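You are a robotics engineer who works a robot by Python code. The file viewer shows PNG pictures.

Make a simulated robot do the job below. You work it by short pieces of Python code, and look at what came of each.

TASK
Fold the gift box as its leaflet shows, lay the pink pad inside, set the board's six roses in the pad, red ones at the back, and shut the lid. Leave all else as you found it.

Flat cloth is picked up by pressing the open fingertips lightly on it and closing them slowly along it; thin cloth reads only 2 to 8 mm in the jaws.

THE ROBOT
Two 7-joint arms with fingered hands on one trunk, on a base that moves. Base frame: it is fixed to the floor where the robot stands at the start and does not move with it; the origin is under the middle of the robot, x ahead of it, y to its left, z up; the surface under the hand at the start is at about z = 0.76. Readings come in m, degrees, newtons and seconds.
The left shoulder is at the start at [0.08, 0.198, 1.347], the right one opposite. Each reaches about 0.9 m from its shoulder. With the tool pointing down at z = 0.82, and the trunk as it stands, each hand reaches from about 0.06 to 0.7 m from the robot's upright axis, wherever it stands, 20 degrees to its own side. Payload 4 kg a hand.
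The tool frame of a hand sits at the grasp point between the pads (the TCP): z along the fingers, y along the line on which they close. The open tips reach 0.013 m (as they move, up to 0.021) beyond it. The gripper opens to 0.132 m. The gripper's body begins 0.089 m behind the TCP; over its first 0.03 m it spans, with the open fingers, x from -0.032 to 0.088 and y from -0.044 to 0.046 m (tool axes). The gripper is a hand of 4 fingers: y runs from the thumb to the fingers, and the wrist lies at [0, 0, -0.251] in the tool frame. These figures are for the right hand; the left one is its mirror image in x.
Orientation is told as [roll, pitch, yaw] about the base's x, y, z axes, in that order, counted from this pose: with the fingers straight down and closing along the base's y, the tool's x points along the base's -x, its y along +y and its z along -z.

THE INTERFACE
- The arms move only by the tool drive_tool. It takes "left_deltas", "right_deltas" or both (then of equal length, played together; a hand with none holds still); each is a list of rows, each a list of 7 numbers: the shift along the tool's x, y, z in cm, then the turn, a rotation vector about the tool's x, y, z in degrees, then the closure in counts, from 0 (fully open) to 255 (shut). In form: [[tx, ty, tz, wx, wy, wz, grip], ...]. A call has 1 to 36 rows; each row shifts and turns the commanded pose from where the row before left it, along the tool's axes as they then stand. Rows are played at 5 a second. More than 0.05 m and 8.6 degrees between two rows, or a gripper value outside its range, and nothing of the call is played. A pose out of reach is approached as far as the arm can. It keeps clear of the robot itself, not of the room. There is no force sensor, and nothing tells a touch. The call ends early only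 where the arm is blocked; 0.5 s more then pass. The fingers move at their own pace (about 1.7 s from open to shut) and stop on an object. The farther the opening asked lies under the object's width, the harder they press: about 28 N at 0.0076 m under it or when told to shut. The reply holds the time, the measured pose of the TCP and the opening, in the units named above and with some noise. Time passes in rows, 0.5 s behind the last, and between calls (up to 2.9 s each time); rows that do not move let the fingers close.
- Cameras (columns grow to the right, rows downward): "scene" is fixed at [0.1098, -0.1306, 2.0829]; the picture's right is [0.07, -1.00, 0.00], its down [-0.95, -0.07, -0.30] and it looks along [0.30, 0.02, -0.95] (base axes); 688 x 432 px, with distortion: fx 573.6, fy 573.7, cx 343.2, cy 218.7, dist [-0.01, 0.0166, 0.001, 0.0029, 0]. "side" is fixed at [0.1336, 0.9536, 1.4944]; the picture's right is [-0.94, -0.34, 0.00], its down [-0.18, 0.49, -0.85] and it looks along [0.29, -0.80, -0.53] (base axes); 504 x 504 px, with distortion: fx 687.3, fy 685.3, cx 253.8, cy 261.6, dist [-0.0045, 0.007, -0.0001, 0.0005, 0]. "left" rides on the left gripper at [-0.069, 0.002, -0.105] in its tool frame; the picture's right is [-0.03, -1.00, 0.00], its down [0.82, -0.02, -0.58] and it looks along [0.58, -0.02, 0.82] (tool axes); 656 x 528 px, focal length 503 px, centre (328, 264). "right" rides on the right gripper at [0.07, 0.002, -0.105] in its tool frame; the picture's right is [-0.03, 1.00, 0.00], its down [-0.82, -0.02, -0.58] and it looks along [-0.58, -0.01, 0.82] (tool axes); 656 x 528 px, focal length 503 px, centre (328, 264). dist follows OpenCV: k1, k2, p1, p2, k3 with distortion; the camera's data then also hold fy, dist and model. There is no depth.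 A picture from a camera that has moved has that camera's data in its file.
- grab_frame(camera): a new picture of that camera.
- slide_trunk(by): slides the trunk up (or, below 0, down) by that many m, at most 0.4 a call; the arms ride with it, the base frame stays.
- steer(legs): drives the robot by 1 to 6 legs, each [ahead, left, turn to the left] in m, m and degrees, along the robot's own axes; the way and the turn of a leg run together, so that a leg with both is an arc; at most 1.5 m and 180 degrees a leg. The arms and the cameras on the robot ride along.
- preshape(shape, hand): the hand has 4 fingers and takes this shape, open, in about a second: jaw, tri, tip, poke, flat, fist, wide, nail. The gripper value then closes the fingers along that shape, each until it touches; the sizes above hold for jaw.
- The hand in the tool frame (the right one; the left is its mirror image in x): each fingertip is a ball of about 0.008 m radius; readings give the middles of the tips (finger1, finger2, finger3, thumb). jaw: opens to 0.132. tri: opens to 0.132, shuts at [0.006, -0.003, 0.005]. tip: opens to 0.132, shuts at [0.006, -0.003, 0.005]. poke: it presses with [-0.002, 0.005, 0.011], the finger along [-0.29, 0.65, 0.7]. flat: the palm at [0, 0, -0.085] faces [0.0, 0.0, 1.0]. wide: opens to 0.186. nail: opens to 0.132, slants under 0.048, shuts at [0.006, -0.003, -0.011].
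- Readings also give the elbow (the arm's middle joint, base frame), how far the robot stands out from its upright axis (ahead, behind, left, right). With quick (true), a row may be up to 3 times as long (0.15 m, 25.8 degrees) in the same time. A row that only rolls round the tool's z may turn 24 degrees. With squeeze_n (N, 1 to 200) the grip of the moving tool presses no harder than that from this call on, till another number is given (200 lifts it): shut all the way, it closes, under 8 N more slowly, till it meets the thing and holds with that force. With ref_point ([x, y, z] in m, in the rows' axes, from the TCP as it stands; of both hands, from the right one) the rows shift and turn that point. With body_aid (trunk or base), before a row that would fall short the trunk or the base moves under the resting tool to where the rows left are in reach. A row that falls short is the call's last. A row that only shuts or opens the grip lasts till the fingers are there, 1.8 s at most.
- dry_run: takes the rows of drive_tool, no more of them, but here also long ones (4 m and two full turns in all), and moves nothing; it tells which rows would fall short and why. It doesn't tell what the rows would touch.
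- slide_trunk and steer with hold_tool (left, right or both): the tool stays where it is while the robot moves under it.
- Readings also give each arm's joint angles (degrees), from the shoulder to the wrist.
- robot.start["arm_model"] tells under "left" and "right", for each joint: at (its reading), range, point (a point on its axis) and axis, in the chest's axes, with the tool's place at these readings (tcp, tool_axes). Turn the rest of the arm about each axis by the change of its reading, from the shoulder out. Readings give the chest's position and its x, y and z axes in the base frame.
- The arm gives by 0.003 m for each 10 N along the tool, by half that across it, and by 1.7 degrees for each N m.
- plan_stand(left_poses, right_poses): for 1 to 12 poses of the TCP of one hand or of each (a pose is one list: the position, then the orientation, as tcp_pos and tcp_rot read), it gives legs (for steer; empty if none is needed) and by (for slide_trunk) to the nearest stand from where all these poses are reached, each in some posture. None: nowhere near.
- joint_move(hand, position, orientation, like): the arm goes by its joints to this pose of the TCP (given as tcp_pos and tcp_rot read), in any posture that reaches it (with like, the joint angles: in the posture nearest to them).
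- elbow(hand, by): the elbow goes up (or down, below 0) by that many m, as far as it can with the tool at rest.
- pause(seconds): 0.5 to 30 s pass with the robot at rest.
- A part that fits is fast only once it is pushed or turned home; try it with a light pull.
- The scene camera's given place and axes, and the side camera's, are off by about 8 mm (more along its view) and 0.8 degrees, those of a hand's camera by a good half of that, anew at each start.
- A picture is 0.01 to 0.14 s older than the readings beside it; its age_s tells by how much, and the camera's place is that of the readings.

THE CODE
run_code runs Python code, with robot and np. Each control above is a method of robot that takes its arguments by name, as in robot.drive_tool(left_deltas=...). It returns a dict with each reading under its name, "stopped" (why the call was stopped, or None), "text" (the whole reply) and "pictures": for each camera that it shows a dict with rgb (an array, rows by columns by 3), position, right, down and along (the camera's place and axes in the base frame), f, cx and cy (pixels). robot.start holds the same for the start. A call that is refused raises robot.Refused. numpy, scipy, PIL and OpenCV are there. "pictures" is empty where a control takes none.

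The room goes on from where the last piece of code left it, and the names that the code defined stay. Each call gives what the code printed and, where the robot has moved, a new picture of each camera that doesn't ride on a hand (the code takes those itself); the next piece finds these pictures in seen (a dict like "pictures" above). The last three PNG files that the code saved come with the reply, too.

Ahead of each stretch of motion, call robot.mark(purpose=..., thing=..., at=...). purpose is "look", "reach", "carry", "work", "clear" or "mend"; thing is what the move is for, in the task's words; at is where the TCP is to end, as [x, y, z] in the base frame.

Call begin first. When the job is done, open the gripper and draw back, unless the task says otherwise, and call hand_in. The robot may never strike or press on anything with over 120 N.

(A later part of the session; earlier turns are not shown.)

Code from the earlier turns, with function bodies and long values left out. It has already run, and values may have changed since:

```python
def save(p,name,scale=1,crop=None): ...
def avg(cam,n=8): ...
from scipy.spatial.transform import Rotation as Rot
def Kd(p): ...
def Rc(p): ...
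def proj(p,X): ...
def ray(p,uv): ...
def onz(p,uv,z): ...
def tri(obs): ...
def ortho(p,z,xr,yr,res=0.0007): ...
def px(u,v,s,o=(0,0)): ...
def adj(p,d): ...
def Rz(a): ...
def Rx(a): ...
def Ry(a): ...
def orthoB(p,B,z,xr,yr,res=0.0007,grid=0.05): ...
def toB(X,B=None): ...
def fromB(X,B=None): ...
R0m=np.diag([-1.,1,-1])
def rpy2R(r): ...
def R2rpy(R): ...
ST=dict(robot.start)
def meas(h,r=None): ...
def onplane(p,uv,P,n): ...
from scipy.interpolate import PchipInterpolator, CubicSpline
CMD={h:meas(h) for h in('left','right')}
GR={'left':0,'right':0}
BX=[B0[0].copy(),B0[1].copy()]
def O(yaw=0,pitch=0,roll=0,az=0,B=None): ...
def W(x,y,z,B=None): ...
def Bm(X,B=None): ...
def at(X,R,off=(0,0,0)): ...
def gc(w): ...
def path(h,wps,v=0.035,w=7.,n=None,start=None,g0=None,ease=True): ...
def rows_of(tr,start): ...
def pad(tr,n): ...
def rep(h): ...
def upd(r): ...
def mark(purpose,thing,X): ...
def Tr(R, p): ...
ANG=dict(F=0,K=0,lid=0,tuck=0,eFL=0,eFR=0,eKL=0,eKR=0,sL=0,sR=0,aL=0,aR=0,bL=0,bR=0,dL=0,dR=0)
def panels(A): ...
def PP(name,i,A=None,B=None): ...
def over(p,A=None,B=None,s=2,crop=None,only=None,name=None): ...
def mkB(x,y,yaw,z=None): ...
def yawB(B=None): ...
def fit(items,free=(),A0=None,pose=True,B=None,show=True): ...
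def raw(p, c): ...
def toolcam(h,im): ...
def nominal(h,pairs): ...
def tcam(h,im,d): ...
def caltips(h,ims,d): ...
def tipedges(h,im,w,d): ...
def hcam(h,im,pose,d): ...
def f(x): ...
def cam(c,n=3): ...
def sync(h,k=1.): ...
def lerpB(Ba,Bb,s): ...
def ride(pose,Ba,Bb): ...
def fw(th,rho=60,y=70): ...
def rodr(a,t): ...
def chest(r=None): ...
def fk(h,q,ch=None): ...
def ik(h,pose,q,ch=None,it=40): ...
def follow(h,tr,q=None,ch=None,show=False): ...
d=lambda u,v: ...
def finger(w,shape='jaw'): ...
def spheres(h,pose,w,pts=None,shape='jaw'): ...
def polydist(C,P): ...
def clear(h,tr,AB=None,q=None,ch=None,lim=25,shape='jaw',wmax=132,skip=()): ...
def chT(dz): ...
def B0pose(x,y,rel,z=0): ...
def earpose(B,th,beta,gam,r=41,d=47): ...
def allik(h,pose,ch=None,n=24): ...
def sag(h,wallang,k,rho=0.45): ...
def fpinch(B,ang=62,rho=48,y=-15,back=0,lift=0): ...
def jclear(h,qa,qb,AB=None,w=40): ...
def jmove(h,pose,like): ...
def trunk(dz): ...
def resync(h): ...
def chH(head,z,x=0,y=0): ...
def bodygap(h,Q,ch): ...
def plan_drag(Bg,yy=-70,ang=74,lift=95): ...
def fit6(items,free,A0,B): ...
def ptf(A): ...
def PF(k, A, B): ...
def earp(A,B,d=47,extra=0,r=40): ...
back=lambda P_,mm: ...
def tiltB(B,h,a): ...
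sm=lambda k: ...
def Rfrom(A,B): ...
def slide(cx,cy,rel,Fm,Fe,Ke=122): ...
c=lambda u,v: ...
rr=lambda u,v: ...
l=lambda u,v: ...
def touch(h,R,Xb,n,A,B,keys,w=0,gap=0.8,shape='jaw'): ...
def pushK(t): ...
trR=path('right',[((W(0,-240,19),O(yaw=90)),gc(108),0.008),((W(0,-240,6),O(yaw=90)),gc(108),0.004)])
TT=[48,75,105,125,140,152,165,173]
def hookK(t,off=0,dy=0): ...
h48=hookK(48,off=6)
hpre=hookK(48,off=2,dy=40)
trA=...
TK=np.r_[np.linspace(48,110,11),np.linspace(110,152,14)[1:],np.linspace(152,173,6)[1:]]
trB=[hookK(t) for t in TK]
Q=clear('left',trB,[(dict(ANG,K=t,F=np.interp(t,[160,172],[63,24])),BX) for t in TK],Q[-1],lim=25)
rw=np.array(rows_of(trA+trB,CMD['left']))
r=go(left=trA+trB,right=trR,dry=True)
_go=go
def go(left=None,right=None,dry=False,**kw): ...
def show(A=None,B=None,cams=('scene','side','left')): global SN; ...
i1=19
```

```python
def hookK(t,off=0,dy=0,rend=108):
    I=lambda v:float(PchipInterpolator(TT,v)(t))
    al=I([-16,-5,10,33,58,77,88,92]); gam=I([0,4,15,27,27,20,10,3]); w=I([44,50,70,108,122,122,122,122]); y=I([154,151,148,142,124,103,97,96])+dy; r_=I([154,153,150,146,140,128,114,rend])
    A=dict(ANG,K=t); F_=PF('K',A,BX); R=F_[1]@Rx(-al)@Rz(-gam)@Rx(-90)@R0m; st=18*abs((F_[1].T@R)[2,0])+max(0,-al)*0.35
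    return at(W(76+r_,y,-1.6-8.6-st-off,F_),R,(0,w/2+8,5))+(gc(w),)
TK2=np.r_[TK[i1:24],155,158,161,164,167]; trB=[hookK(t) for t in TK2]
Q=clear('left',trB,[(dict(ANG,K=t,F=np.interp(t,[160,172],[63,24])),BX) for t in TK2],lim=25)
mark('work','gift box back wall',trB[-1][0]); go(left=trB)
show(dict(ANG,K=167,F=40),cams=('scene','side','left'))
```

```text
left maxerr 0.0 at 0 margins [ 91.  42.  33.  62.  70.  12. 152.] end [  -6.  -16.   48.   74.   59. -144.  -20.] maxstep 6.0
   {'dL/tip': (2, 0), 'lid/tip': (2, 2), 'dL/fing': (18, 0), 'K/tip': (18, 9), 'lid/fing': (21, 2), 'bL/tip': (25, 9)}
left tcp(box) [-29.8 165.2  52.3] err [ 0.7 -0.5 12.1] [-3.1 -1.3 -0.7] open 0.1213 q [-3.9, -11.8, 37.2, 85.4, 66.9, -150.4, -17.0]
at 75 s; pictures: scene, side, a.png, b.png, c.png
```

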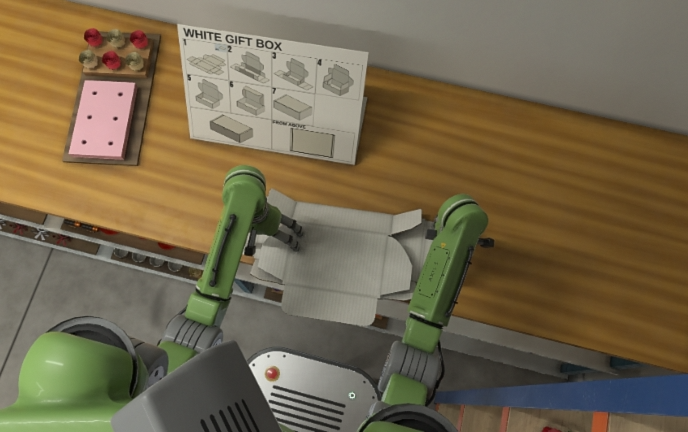

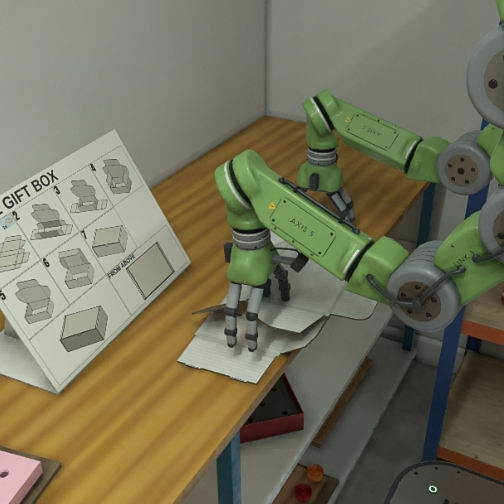

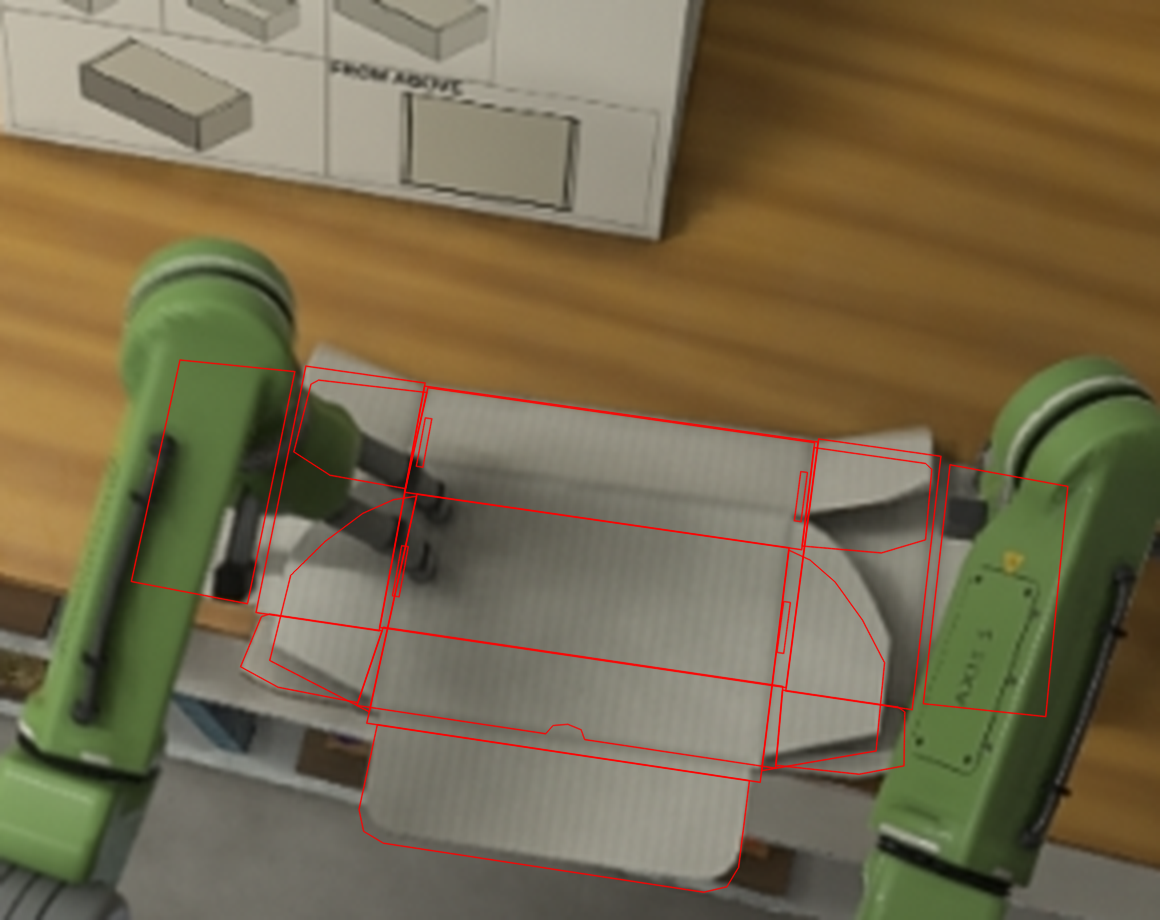

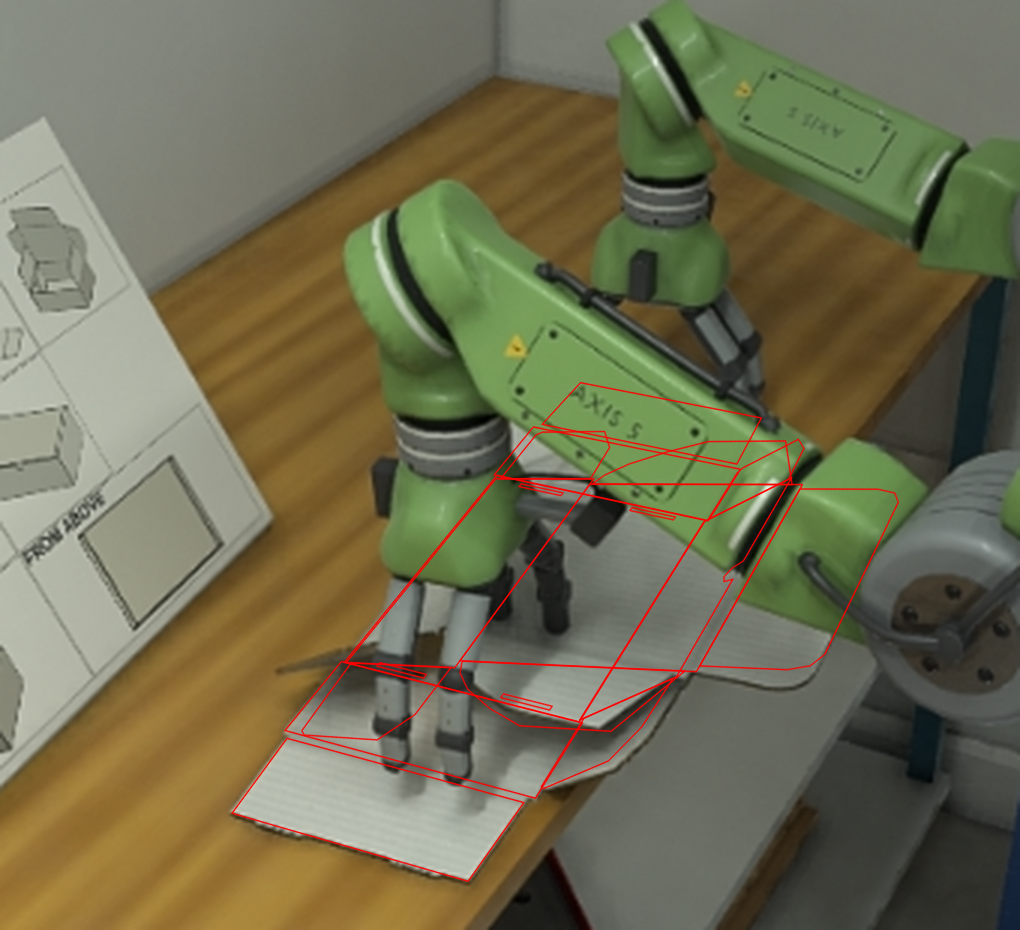

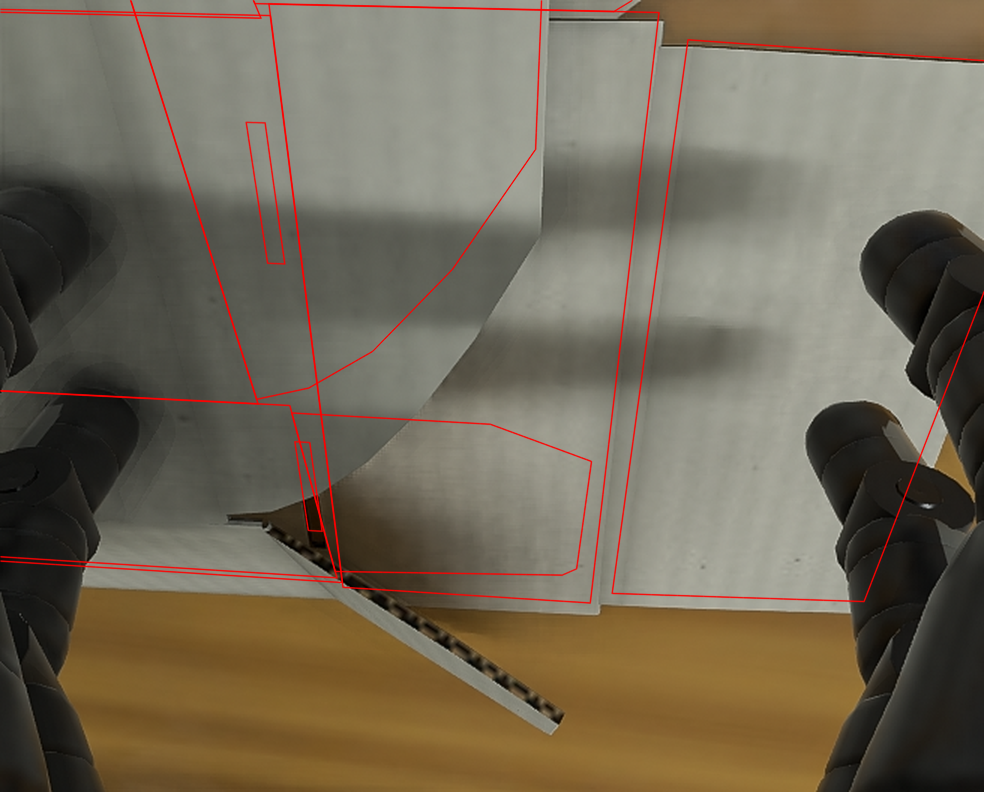

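```python
print(ST['text'])
SCx,SDx,LCx=SN['scene'],SN['side'],SN['left']; RCx=cam('right')
save(SCx,'a.png',5,(230,170,450,335)); save(RCx,'b.png',1.5); save(LCx,'c.png',3.5,(120,300,420,510))
```

```text
time: 72.2
left_tcp_pos: [0.4512, 0.0827, 0.8147]
left_tcp_rot: [3.9, -3.4, 175.9]
left_opening: 0.1213
left_shape: jaw
left_fingertips: [[-0.0176, 0.0698, 0.0044], [0.0175, 0.0721, 0.003], [0.018, -0.0689, 0.0061], [-0.018, -0.0691, 0.0053]]
left_joint angles: [-3.9, -11.8, 37.2, 85.4, 66.9, -150.4, -17.0]
left_elbow: [0.1802, 0.1671, 0.9878]
right_tcp_pos: [0.4578, -0.3244, 0.7759]
right_tcp_rot: [0.2, 0.0, 86.9]
right_opening: 0.1073
right_shape: jaw
right_fingertips: [[0.0174, 0.0608, 0.0054], [-0.0172, 0.0607, 0.0047], [-0.0181, -0.0632, 0.0045], [0.0174, -0.0624, 0.0054]]
right_joint angles: [6.6, 1.4, 30.6, 69.9, 134.3, 127.9, -58.4]
right_elbow: [0.1673, -0.2419, 0.9979]
left joints allow a turn about the tool's z of: [170.0, -210.0]
trunk travel left (down, up): [-0.695, 0.145]
robot x, y, heading: [-0.0007, -0.0002, -9.3]
stands out: [0.582, 0.275, 0.275, 0.341]
chest position: [-0.0026, 0.0013, 1.2898]
chest axes: [[0.9869, -0.1615, 0.0023], [0.1615, 0.9869, -0.0011], [-0.0021, 0.0015, 1.0]]
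at 75 s; pictures: a.png, b.png, c.png
```

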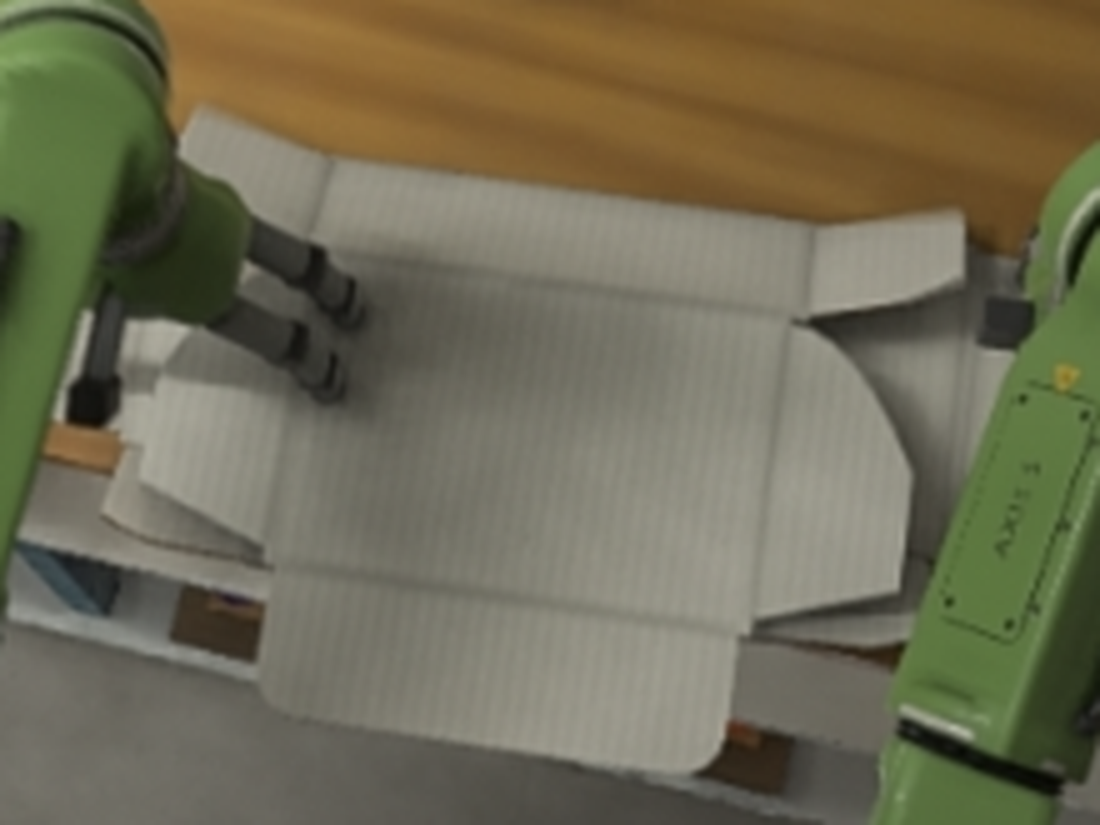

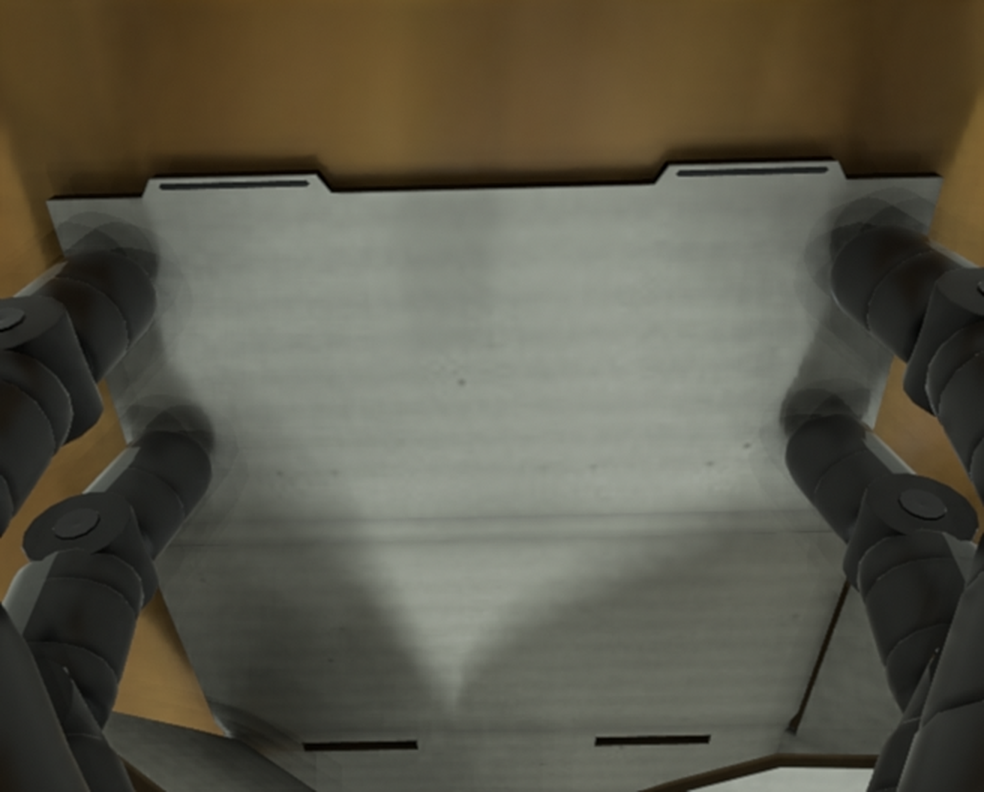

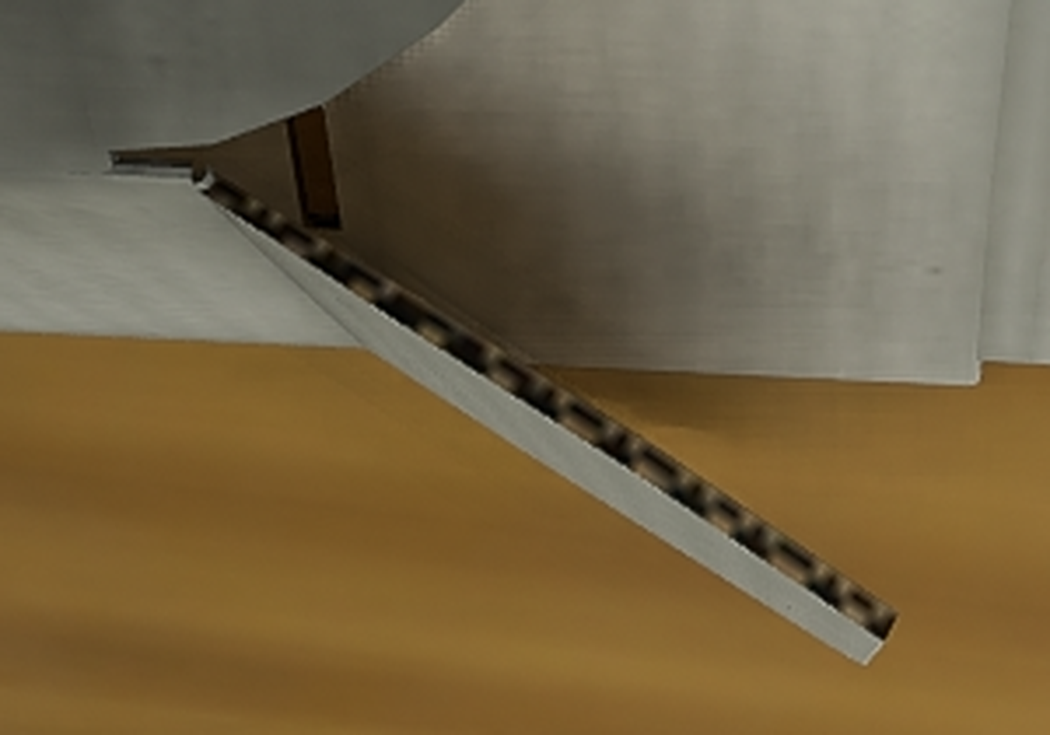

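```python
c=lambda u,v:(SCx,px(u,v,5,(230,170))); rr=lambda u,v:(RCx,px(u,v,1.5)); l=lambda u,v:(LCx,px(u,v,3.5,(120,300))); d=lambda u,v:(SDx,px(u,v,3,(100,90)))
it=[c(200,107)+('eKL',2),c(962,210)+('eKR',2),c(963,283)+('eKR',3),c(140,479)+('dL',5),c(900,595)+('dR',5),c(750,635)+('lid',3),c(264,562)+('lid',2),c(102,515)+('eFL',3),c(560,290)+('lid',(0,1)),l(112,160)+('dL',0),l(897,616)+('eKL',3),d(276,672)+('eKL',3),d(597,728)+('dL',5),rr(778,754)+('dR',4)]
Bq,Aq=fit(it,('K','lid','eKL','eKR','F','dL'),dict(ANG,K=138,lid=40,eKL=-25,eKR=-25,F=40),pose=False)
p,R=meas('left'); print([Bm(p+R@t) for t in ST['left_fingertips']])
```

```text
pose [ 0.4714 -0.084   0.7624] -3.3 in B0 [ -2. 234.   0.] {'K': np.float64(143.7), 'lid': np.float64(40.0), 'eKL': np.float64(-26.9), 'eKR': np.float64(-20.2), 'F': np.float64(35.7), 'dL': np.float64(-6.6)} res [ 2.7  1.2  1.4  0.4  0.9  0.6  0.7  0.3  1.1  3.2  6.4 20.5  0.8 15.5]
[array([-48.3,  95.6,  53.7]), array([-13.2,  92.9,  53.2]), array([-11.5, 233.3,  40.5]), array([-47.4, 234.1,  43.4])]
at 75 s; pictures: none, as the robot has not moved
```

```python
TK3=np.r_[164,160,155,150,145,140,135,130,125,120,114,108,101,94,87,80,75]; trB=[hookK(t,off=2) for t in TK3]
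mark('clear','gift box lid',trB[-1][0]); go(left=trB)
show(dict(ANG,K=68,lid=15,F=60,eKL=-10,eKR=-10),cams=('scene','side','left'))
```

```text
left tcp(box) [ 95.6 153.5 152.5] err [-0.8  0.4 -0. ] [-0.1 -0.   0.1] open 0.0511 q [25.1, 13.1, 45.5, 13.6, 126.6, -129.1, 41.8]
at 81 s; pictures: scene, side, a.png, b.png, c.png
```

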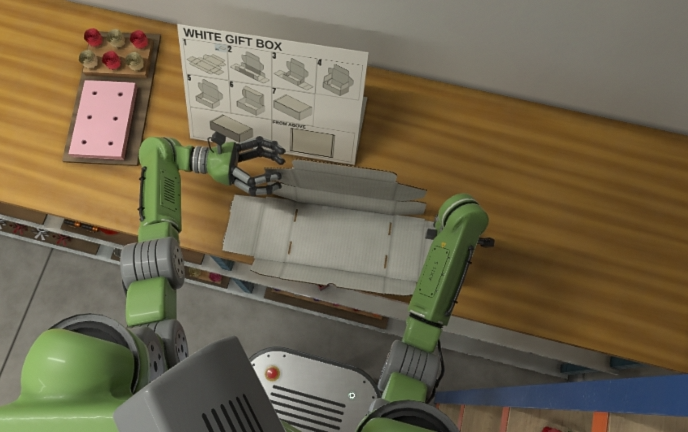

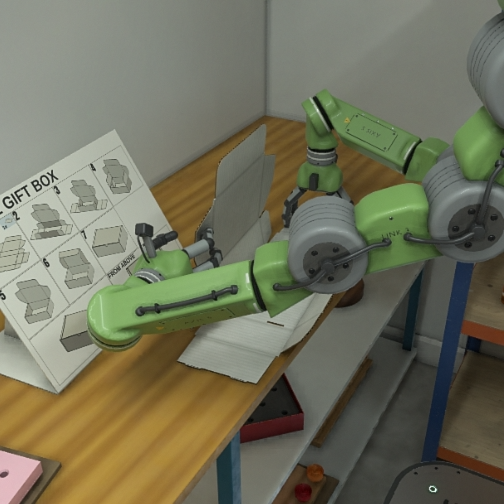

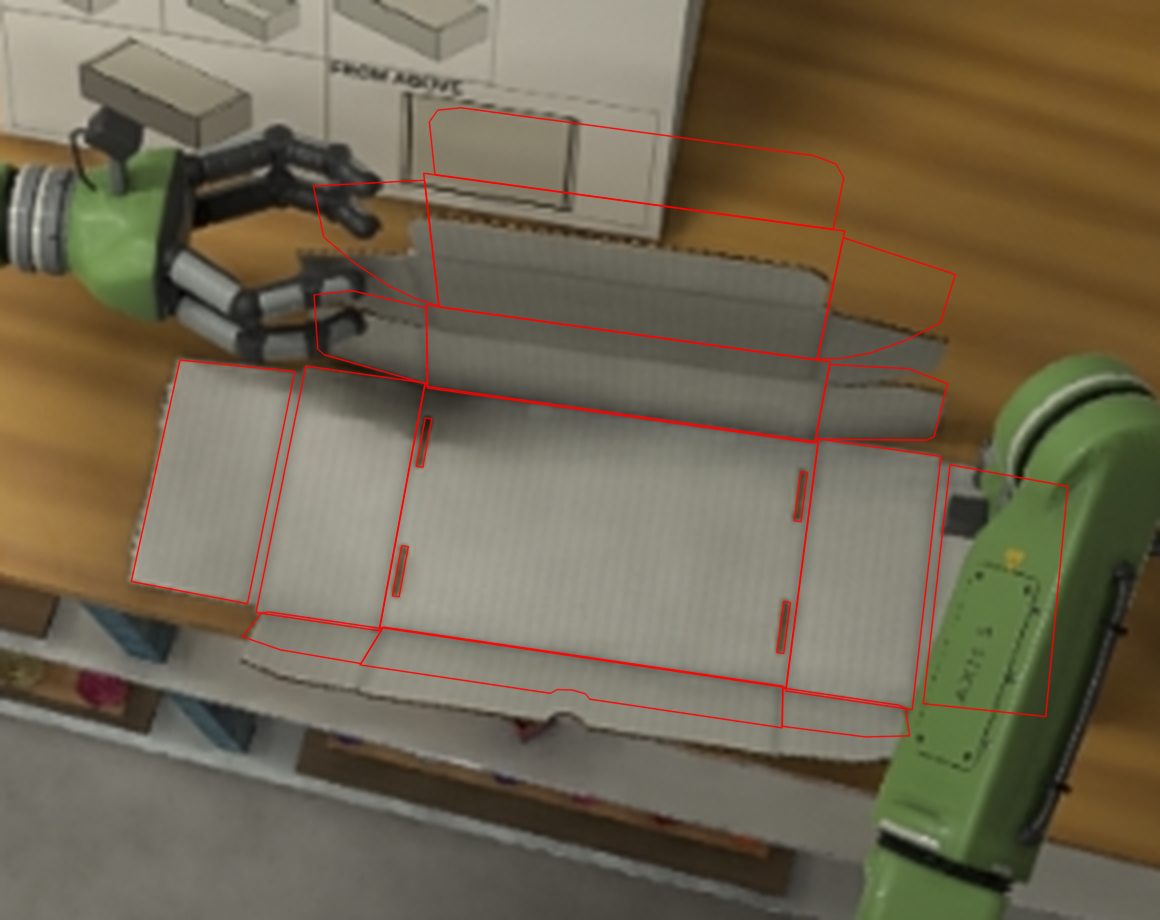

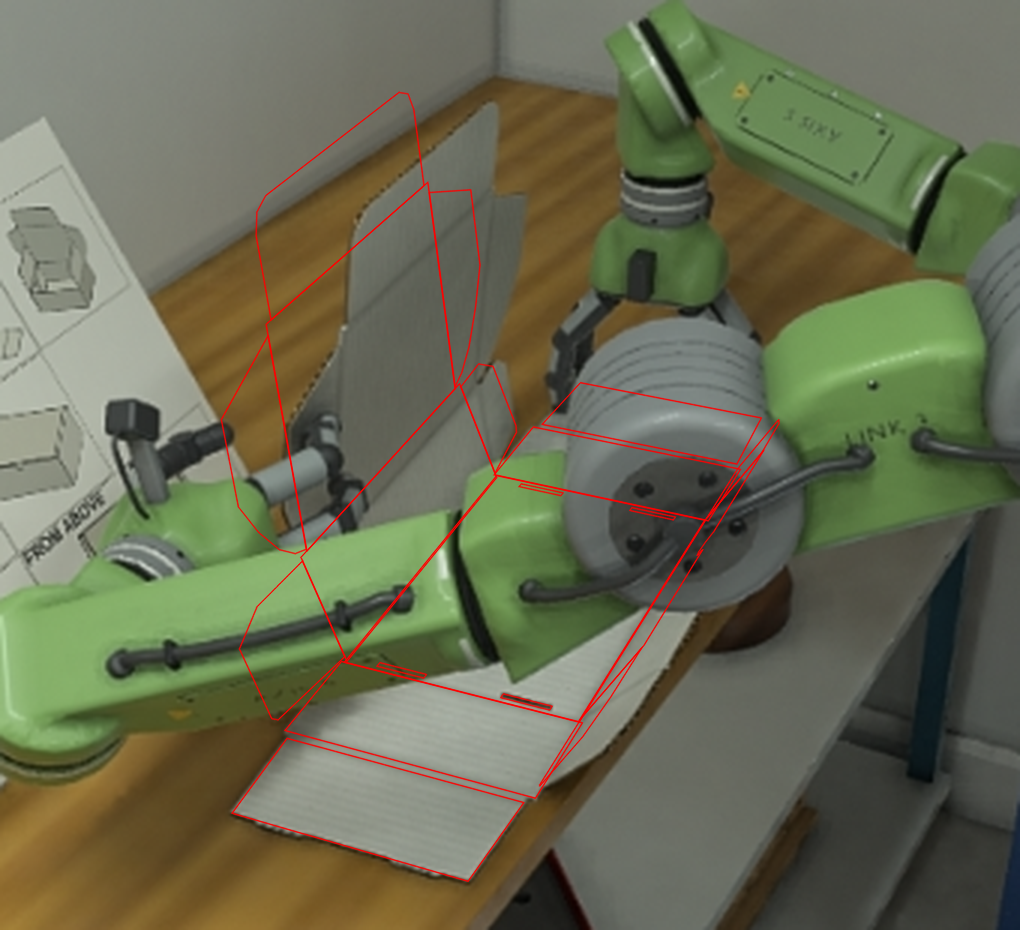

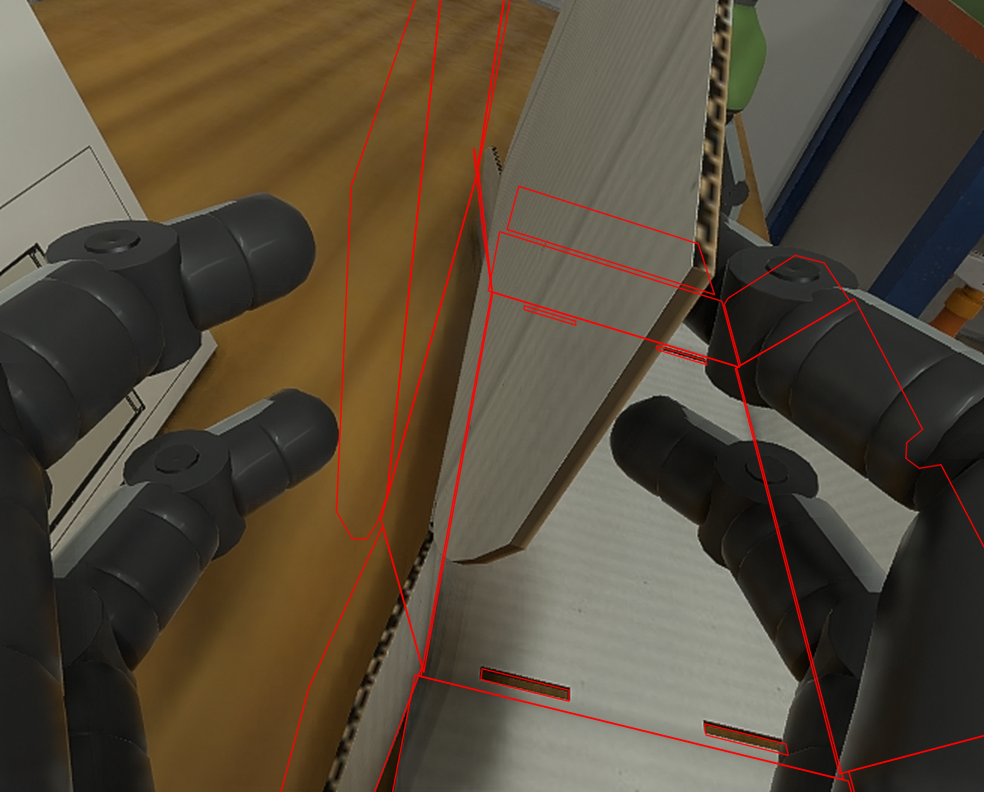

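```python
SCx,SDx,LCx=SN['scene'],SN['side'],SN['left']
c=lambda u,v:(SCx,px(u,v,4,(190,105))); l=lambda u,v:(LCx,px(u,v,1.5)); d=lambda u,v:(SDx,px(u,v,3,(100,90)))
it=[c(299,254)+('dL',5),c(947,339)+('dR',5),c(941,394)+('eKR',3),c(240,661)+('eFL',3),c(470,703)+('F',(2,3)),c(700,741)+('F',(7,8)),c(620,245)+('tuck',(4,5)),c(620,357)+('lid',(0,1)),l(709,272)+('dL',5),l(524,548)+('dL',4),l(435,530)+('K',2),l(400,615)+('eKL',(4,5)),l(355,720)+('eKL',(4,5)),d(344,324)+('lid',2),d(526,194)+('dR',5),d(420,160)+('tuck',(4,5))]
it=[a for a in it if not(a[2]=='lid' and a[3]==(0,1))]
Bq,Aq=fit(it,('K','lid','eKL','eKR','F','dL','dR','tuck'),dict(ANG,K=80,lid=20,eKL=-5,eKR=-5,F=40),pose=False)
over(LCx,Aq,s=1.5,name='a.png'); over(SCx,Aq,s=4,crop=(190,105,480,335),name='b.png');
```

```text
pose [ 0.4714 -0.084   0.7624] -3.3 in B0 [ -2. 234.   0.] {'K': np.float64(79.3), 'lid': np.float64(15.8), 'eKL': np.float64(-9.4), 'eKR': np.float64(-11.4), 'F': np.float64(47.9), 'dL': np.float64(2.0), 'dR': np.float64(0.5), 'tuck': np.float64(2.7)} res [0.4 0.6 1.3 1.5 0.9 0.  0.1 5.9 2.9 4.4 0.8 0.3 3.1 0.6 0.1]
at 81 s; pictures: a.png, b.png
```

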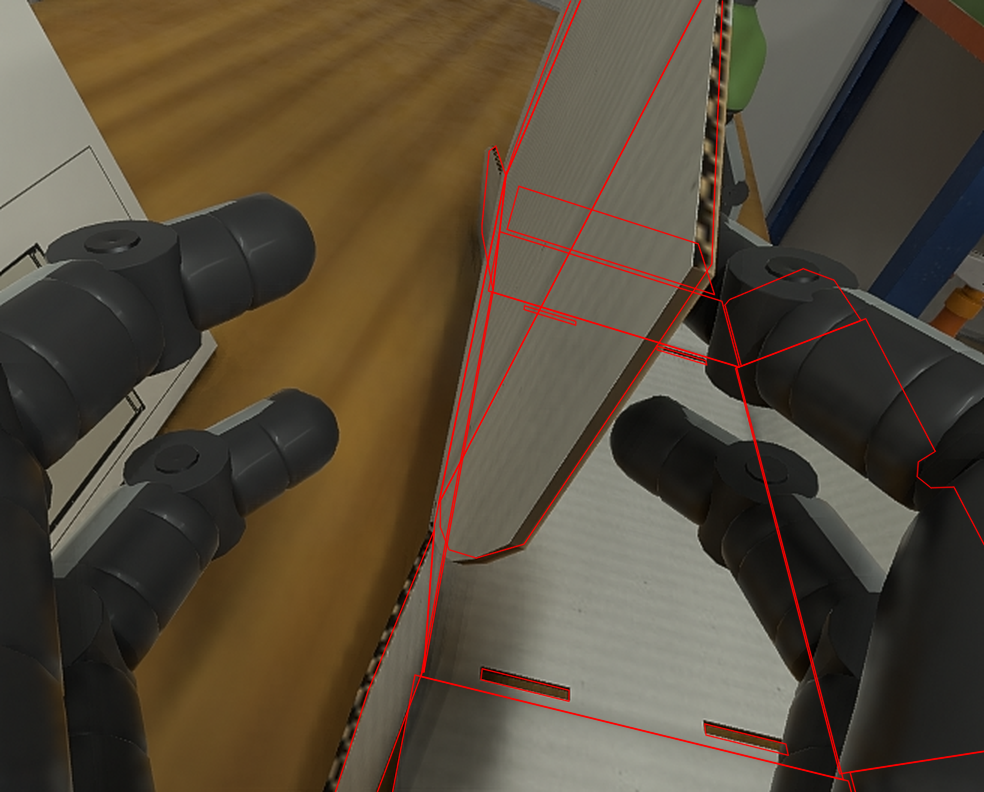

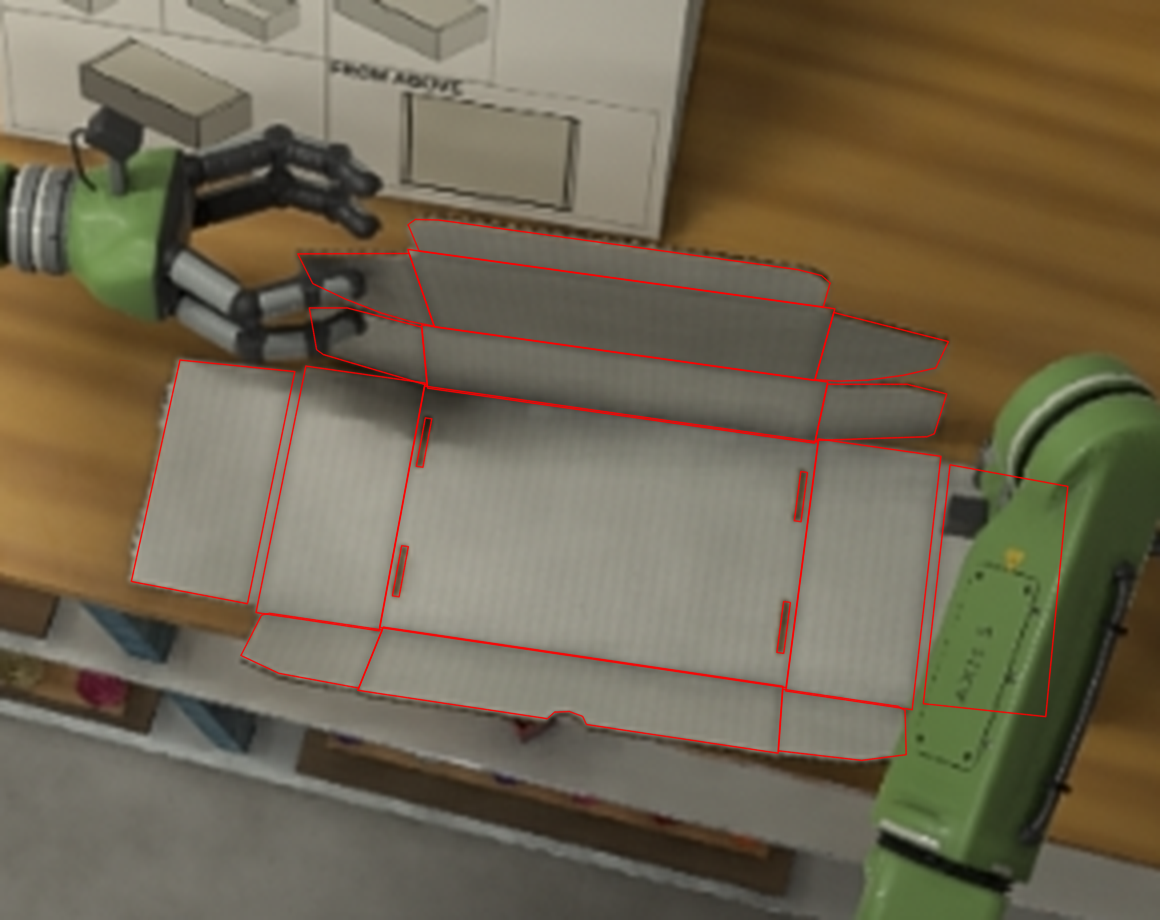

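```python
ANG.update(Aq); ANG.update(dL=0,tuck=0,dR=0)
def frontp(t,off=0,rho=56,y=-28,w=66,lean=36):
    F_=PF('F',dict(ANG,F=t),BX); R=O(yaw=-90,pitch=-lean); s=-np.sign((BX[1].T@R)[0,1])
    return at(W(-76-rho,y,-1.6-8.6-off,F_),R,(0,s*(w/2+8),5))+(gc(w),)
f0=frontp(48,off=6,lean=40); fpre=back(f0,42)
wp=[(back(CMD['left'],42),GR['left'],0.02),((W(20,215,170),O(yaw=-90,roll=-58,pitch=-8)),gc(56)),((W(-75,105,150),O(yaw=-90,roll=-22,pitch=-28)),gc(62)),((fpre[0]+BX[1]@[0,0.012,0.012],fpre[1]),gc(66)),(f0[:2],f0[2],0.02)]
trA=path('left',wp,w=8)
TF=np.linspace(48,134,14)[1:]; trB=[frontp(t,lean=np.interp(t,[48,134],[40,32])) for t in TF]
Q=clear('left',trA,(ANG,BX),lim=30); Q=clear('left',trB,[(dict(ANG,F=t),BX) for t in TF],Q[-1],lim=30)
r=go(left=trA+trB,dry=True)
```

```text
left maxerr 0.1 at 10 margins [42. 15. 21. 15. 34. 22. 71.] end [ -61.  -30.   44.   88.   -4. -102.   96.] maxstep 16.0
   {'dL/tip': (2, 0), 'dL/fing': (2, 0), 'F/fing': (6, 23), 'F/tip': (7, 23), 'table/tip': (25, 23)}
left maxerr 0.0 at 0 margins [ 48.  37.  48.  59. 156.  59.  78.] end [ -44.  -18.   46.   79.    8. -103.   79.] maxstep 1.0
   {'F/tip': (2, 0), 'F/fing': (3, 0)}
dry 37 every row is in reach
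left fingertips at the last pose, as now bent (base frame): [[0.488, -0.131, 0.848], [0.49, -0.095, 0.848], [0.435, -0.092, 0.813], [0.432, -0.128, 0.813]]
at 81 s; pictures: scene, side
```

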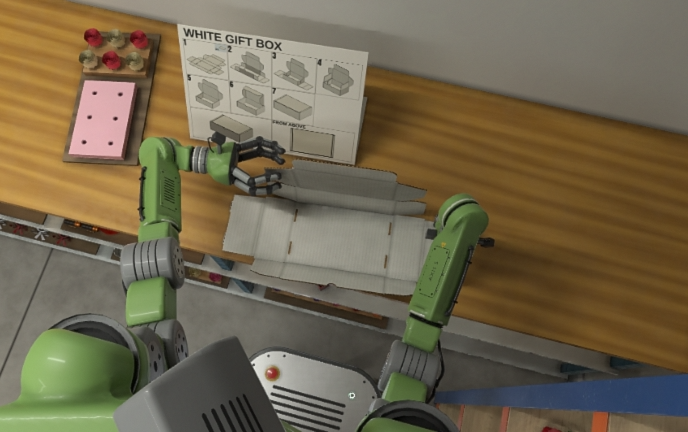

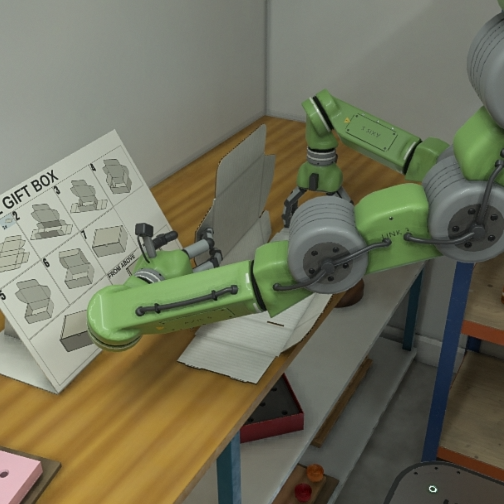

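```python
mark('reach','gift box front wall',f0[0]); go(left=trA)
show(cams=('scene','side','left'))
```

```text
STOPPED stopped in row 13 (right hand): the arm was blocked; the commanded pose is now the measured one
time: 85.8
left_tcp_pos: [0.4641, 0.1029, 0.9289]
left_tcp_rot: [17.7, -43.4, -95.7]
left_opening: 0.0596
left_shape: jaw
left_fingertips: [[-0.0181, 0.0369, 0.0049], [0.0184, 0.0372, 0.0051], [0.018, -0.0364, 0.0057], [-0.0178, -0.0387, 0.0053]]
left_joint angles: [26.9, -41.3, 72.2, 78.9, 93.6, -128.4, 43.9]
left_elbow: [0.1172, 0.1832, 1.0337]
right_tcp_pos: [0.4599, -0.3249, 0.7765]
right_tcp_rot: [0.0, -0.2, 86.8]
right_opening: 0.1071
right_shape: jaw
right_fingertips: [[0.0173, 0.0629, 0.0053], [-0.0178, 0.062, 0.0041], [-0.0185, -0.0625, 0.0063], [0.0174, -0.0624, 0.0054]]
right_joint angles: [6.7, -1.0, 35.5, 67.8, 134.5, 128.0, -58.5]
right_elbow: [0.165, -0.2413, 1.0]
left joints allow a turn about the tool's z of: [240.0, -10.0]
trunk travel left (down, up): [-0.695, 0.145]
robot x, y, heading: [-0.0007, -0.0003, -9.3]
stands out: [0.585, 0.275, 0.394, 0.342]
chest position: [0.0029, -0.0007, 1.2844]
chest axes: [[0.9868, -0.1619, -0.0016], [0.1619, 0.9868, -0.0002], [0.0016, -0.0001, 1.0]]
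stopped in row 13 (right hand): the arm was blocked; the commanded pose is now the measured one
left tcp(box) [-18.1 186.2 166.5] err [ 78.6 214.2 105.8] [-42.4  22.1 -10.7] open 0.0596 q [26.9, -41.3, 72.2, 78.9, 93.6, -128.4, 43.9]
at 86 s; pictures: scene, side, a.png, b.png, c.png
```

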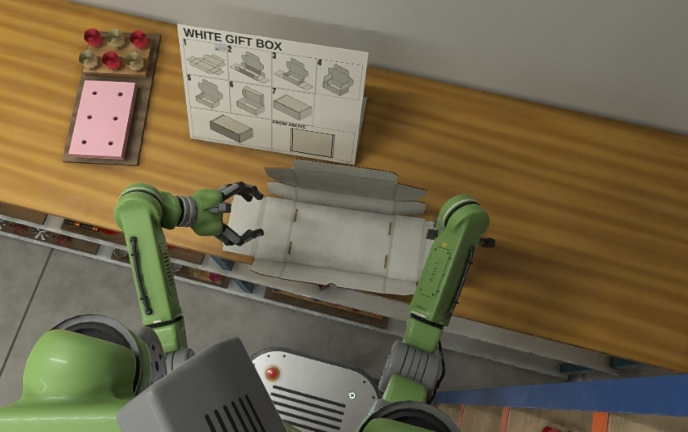

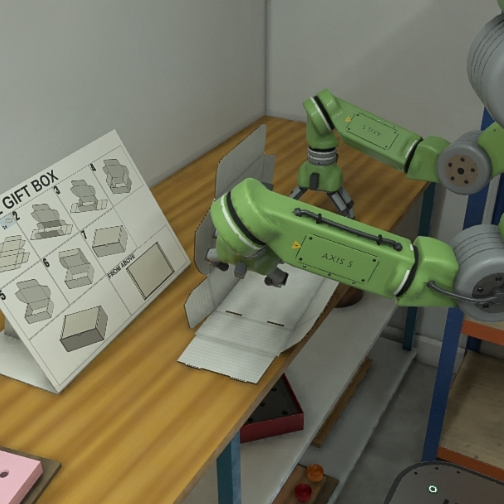

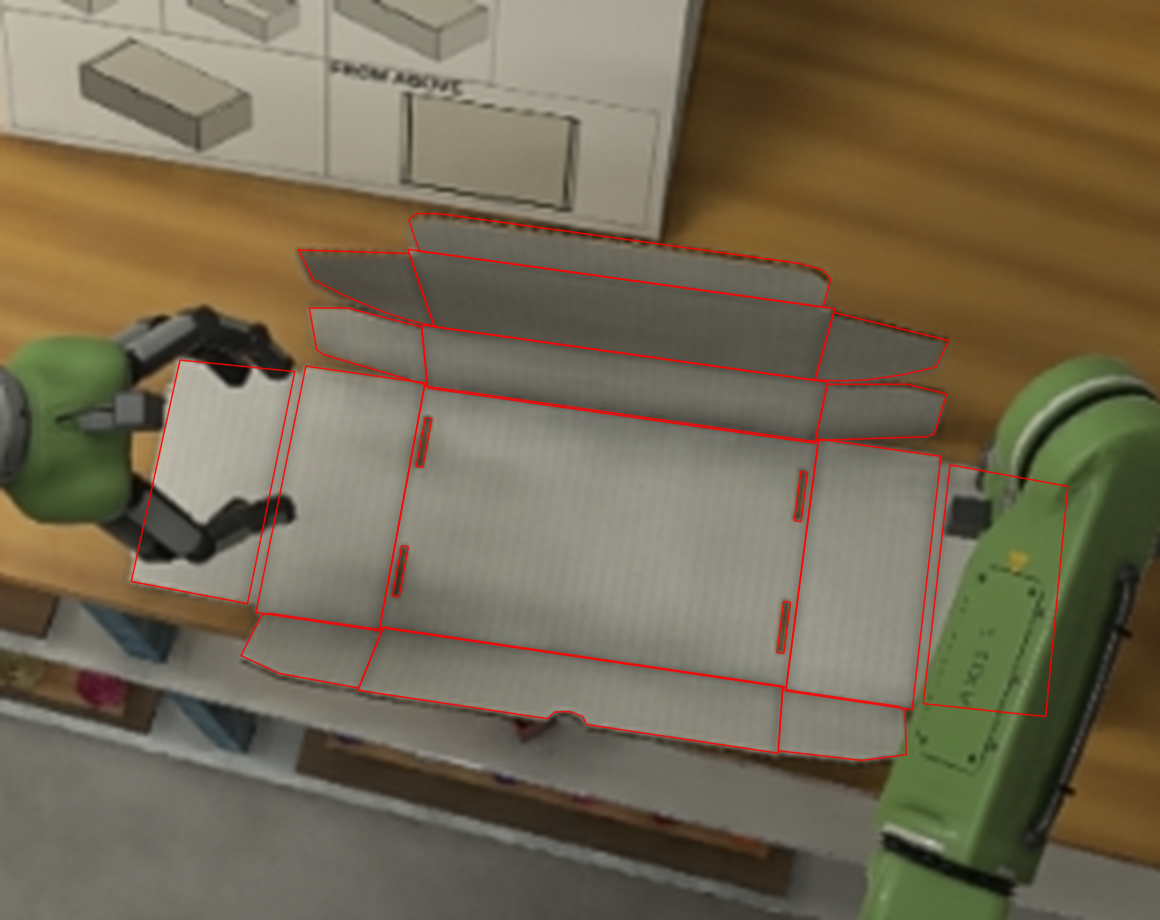

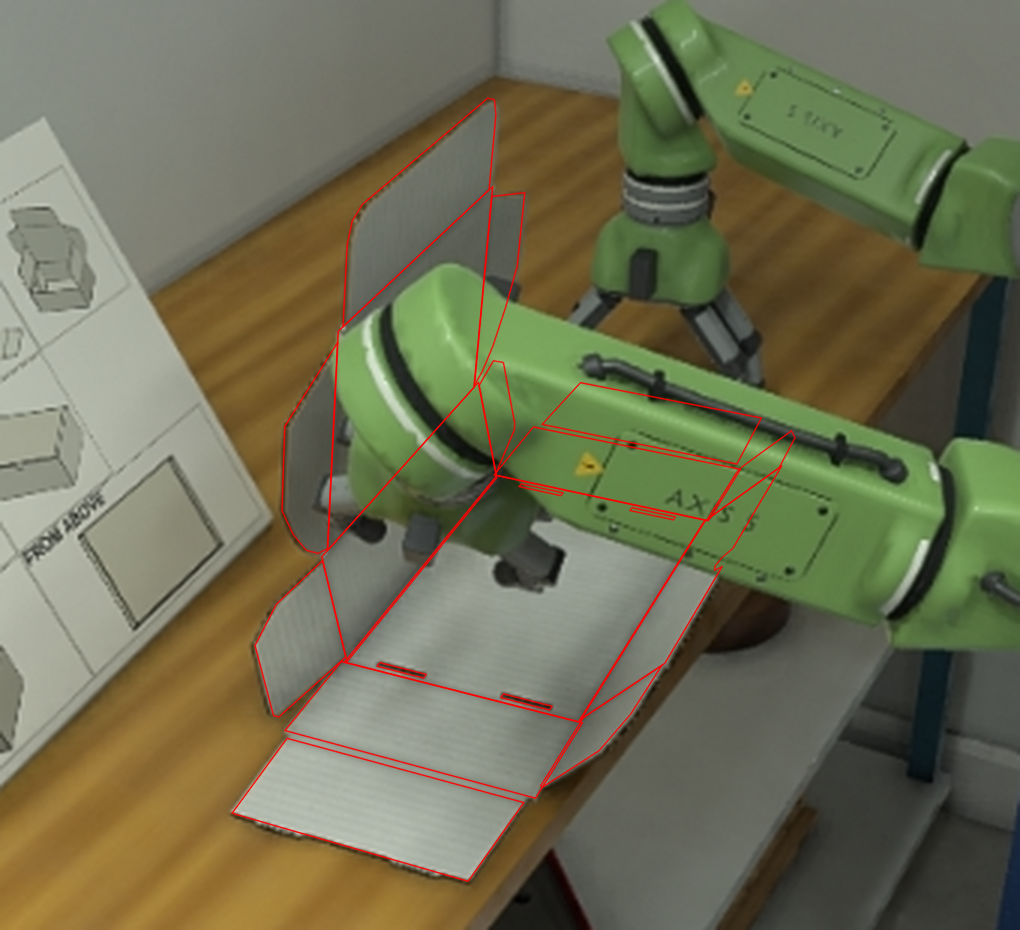

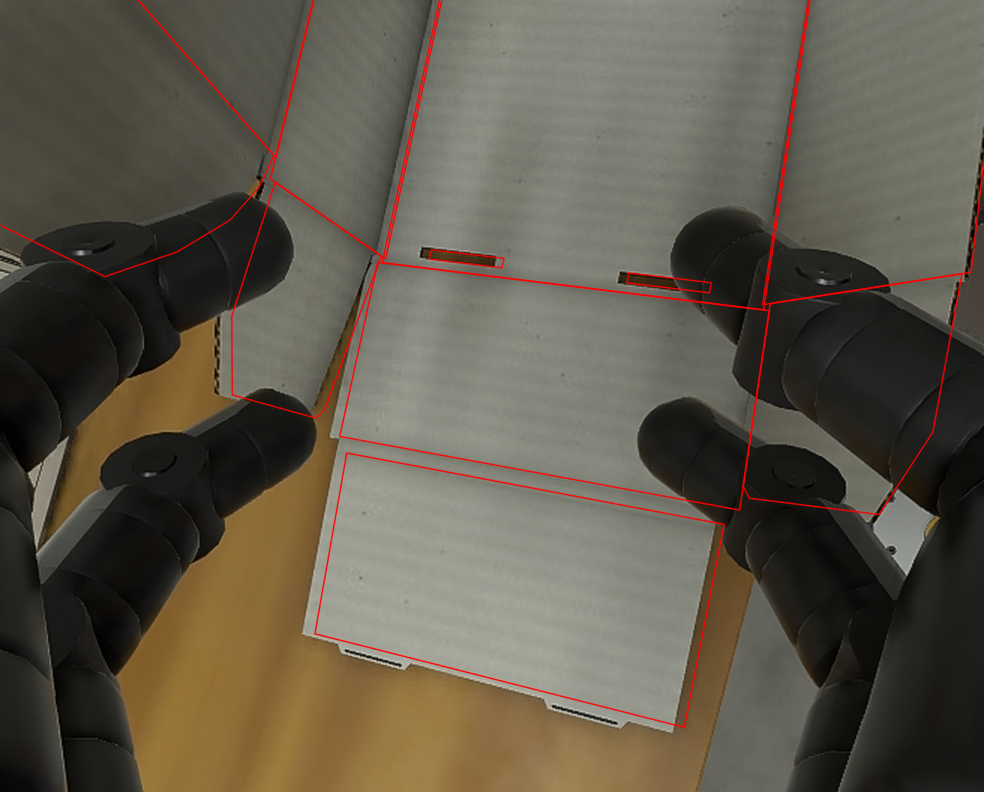

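```python
resync('left'); resync('right'); GR['left']=gc(59.6)
wp=[((W(-75,105,150),O(yaw=-90,roll=-22,pitch=-28)),gc(62)),((fpre[0]+BX[1]@[0,0.012,0.012],fpre[1]),gc(66)),(f0[:2],f0[2],0.02)]
trA=path('left',wp,w=7)
pR0=CMD['right']; trR=[pR0+(GR['right'],)]*(len(trA)-3)+[(pR0[0]-[0,0,z/1000],pR0[1],GR['right']) for z in(2,4.5,6.5)]
mark('reach','gift box front wall',f0[0]); go(left=trA,right=trR)
show(cams=('left',))
```

```text
STOPPED stopped in row 2 (left hand): the arm was blocked (arm near the robot's body); the commanded pose is now the measured one
time: 87.3
left_tcp_pos: [0.4555, 0.0946, 0.9285]
left_tcp_rot: [18.7, -40.7, -95.2]
left_opening: 0.0596
left_shape: jaw
left_fingertips: [[-0.0181, 0.0369, 0.0049], [0.0184, 0.0372, 0.0051], [0.018, -0.0364, 0.0057], [-0.0178, -0.0387, 0.0053]]
left_joint angles: [24.4, -41.8, 66.9, 88.4, 90.3, -127.5, 46.5]
left_elbow: [0.1006, 0.1773, 1.0182]
right_tcp_pos: [0.4597, -0.3251, 0.7765]
right_tcp_rot: [0.0, 0.0, 86.7]
right_opening: 0.1076
right_shape: jaw
right_fingertips: [[0.0176, 0.0618, 0.0052], [-0.0178, 0.062, 0.0041], [-0.0184, -0.0632, 0.0046], [0.0174, -0.0624, 0.0054]]
right_joint angles: [6.7, -2.3, 38.7, 65.4, 134.8, 127.4, -58.1]
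right_elbow: [0.1648, -0.2406, 0.9998]
left joints allow a turn about the tool's z of: [240.0, 0.0]
right joints allow a turn about the tool's z of: [230.0, -120.0]
trunk travel left (down, up): [-0.692, 0.148]
robot x, y, heading: [-0.0007, -0.0003, -9.3]
stands out: [0.584, 0.275, 0.375, 0.342]
chest position: [0.003, 0.0003, 1.2822]
chest axes: [[0.9868, -0.1619, -0.0015], [0.1619, 0.9868, -0.0001], [0.0015, -0.0002, 1.0]]
stopped in row 2 (left hand): the arm was blocked (arm near the robot's body); the commanded pose is now the measured one
left tcp(box) [-26.2 177.4 166.1] err [ 70.5 205.4 105.4] [-39.9  21.1  -9.4] open 0.0596 q [24.4, -41.8, 66.9, 88.4, 90.3, -127.5, 46.5]
right tcp(box) [   2.2 -241.4   14.1] err [-0.2 -0.2  6.5] [-0.2 -0.  -0.1] open 0.1076 q [6.7, -2.3, 38.7, 65.4, 134.8, 127.4, -58.1]
at 87 s; pictures: scene, side, a.png
```

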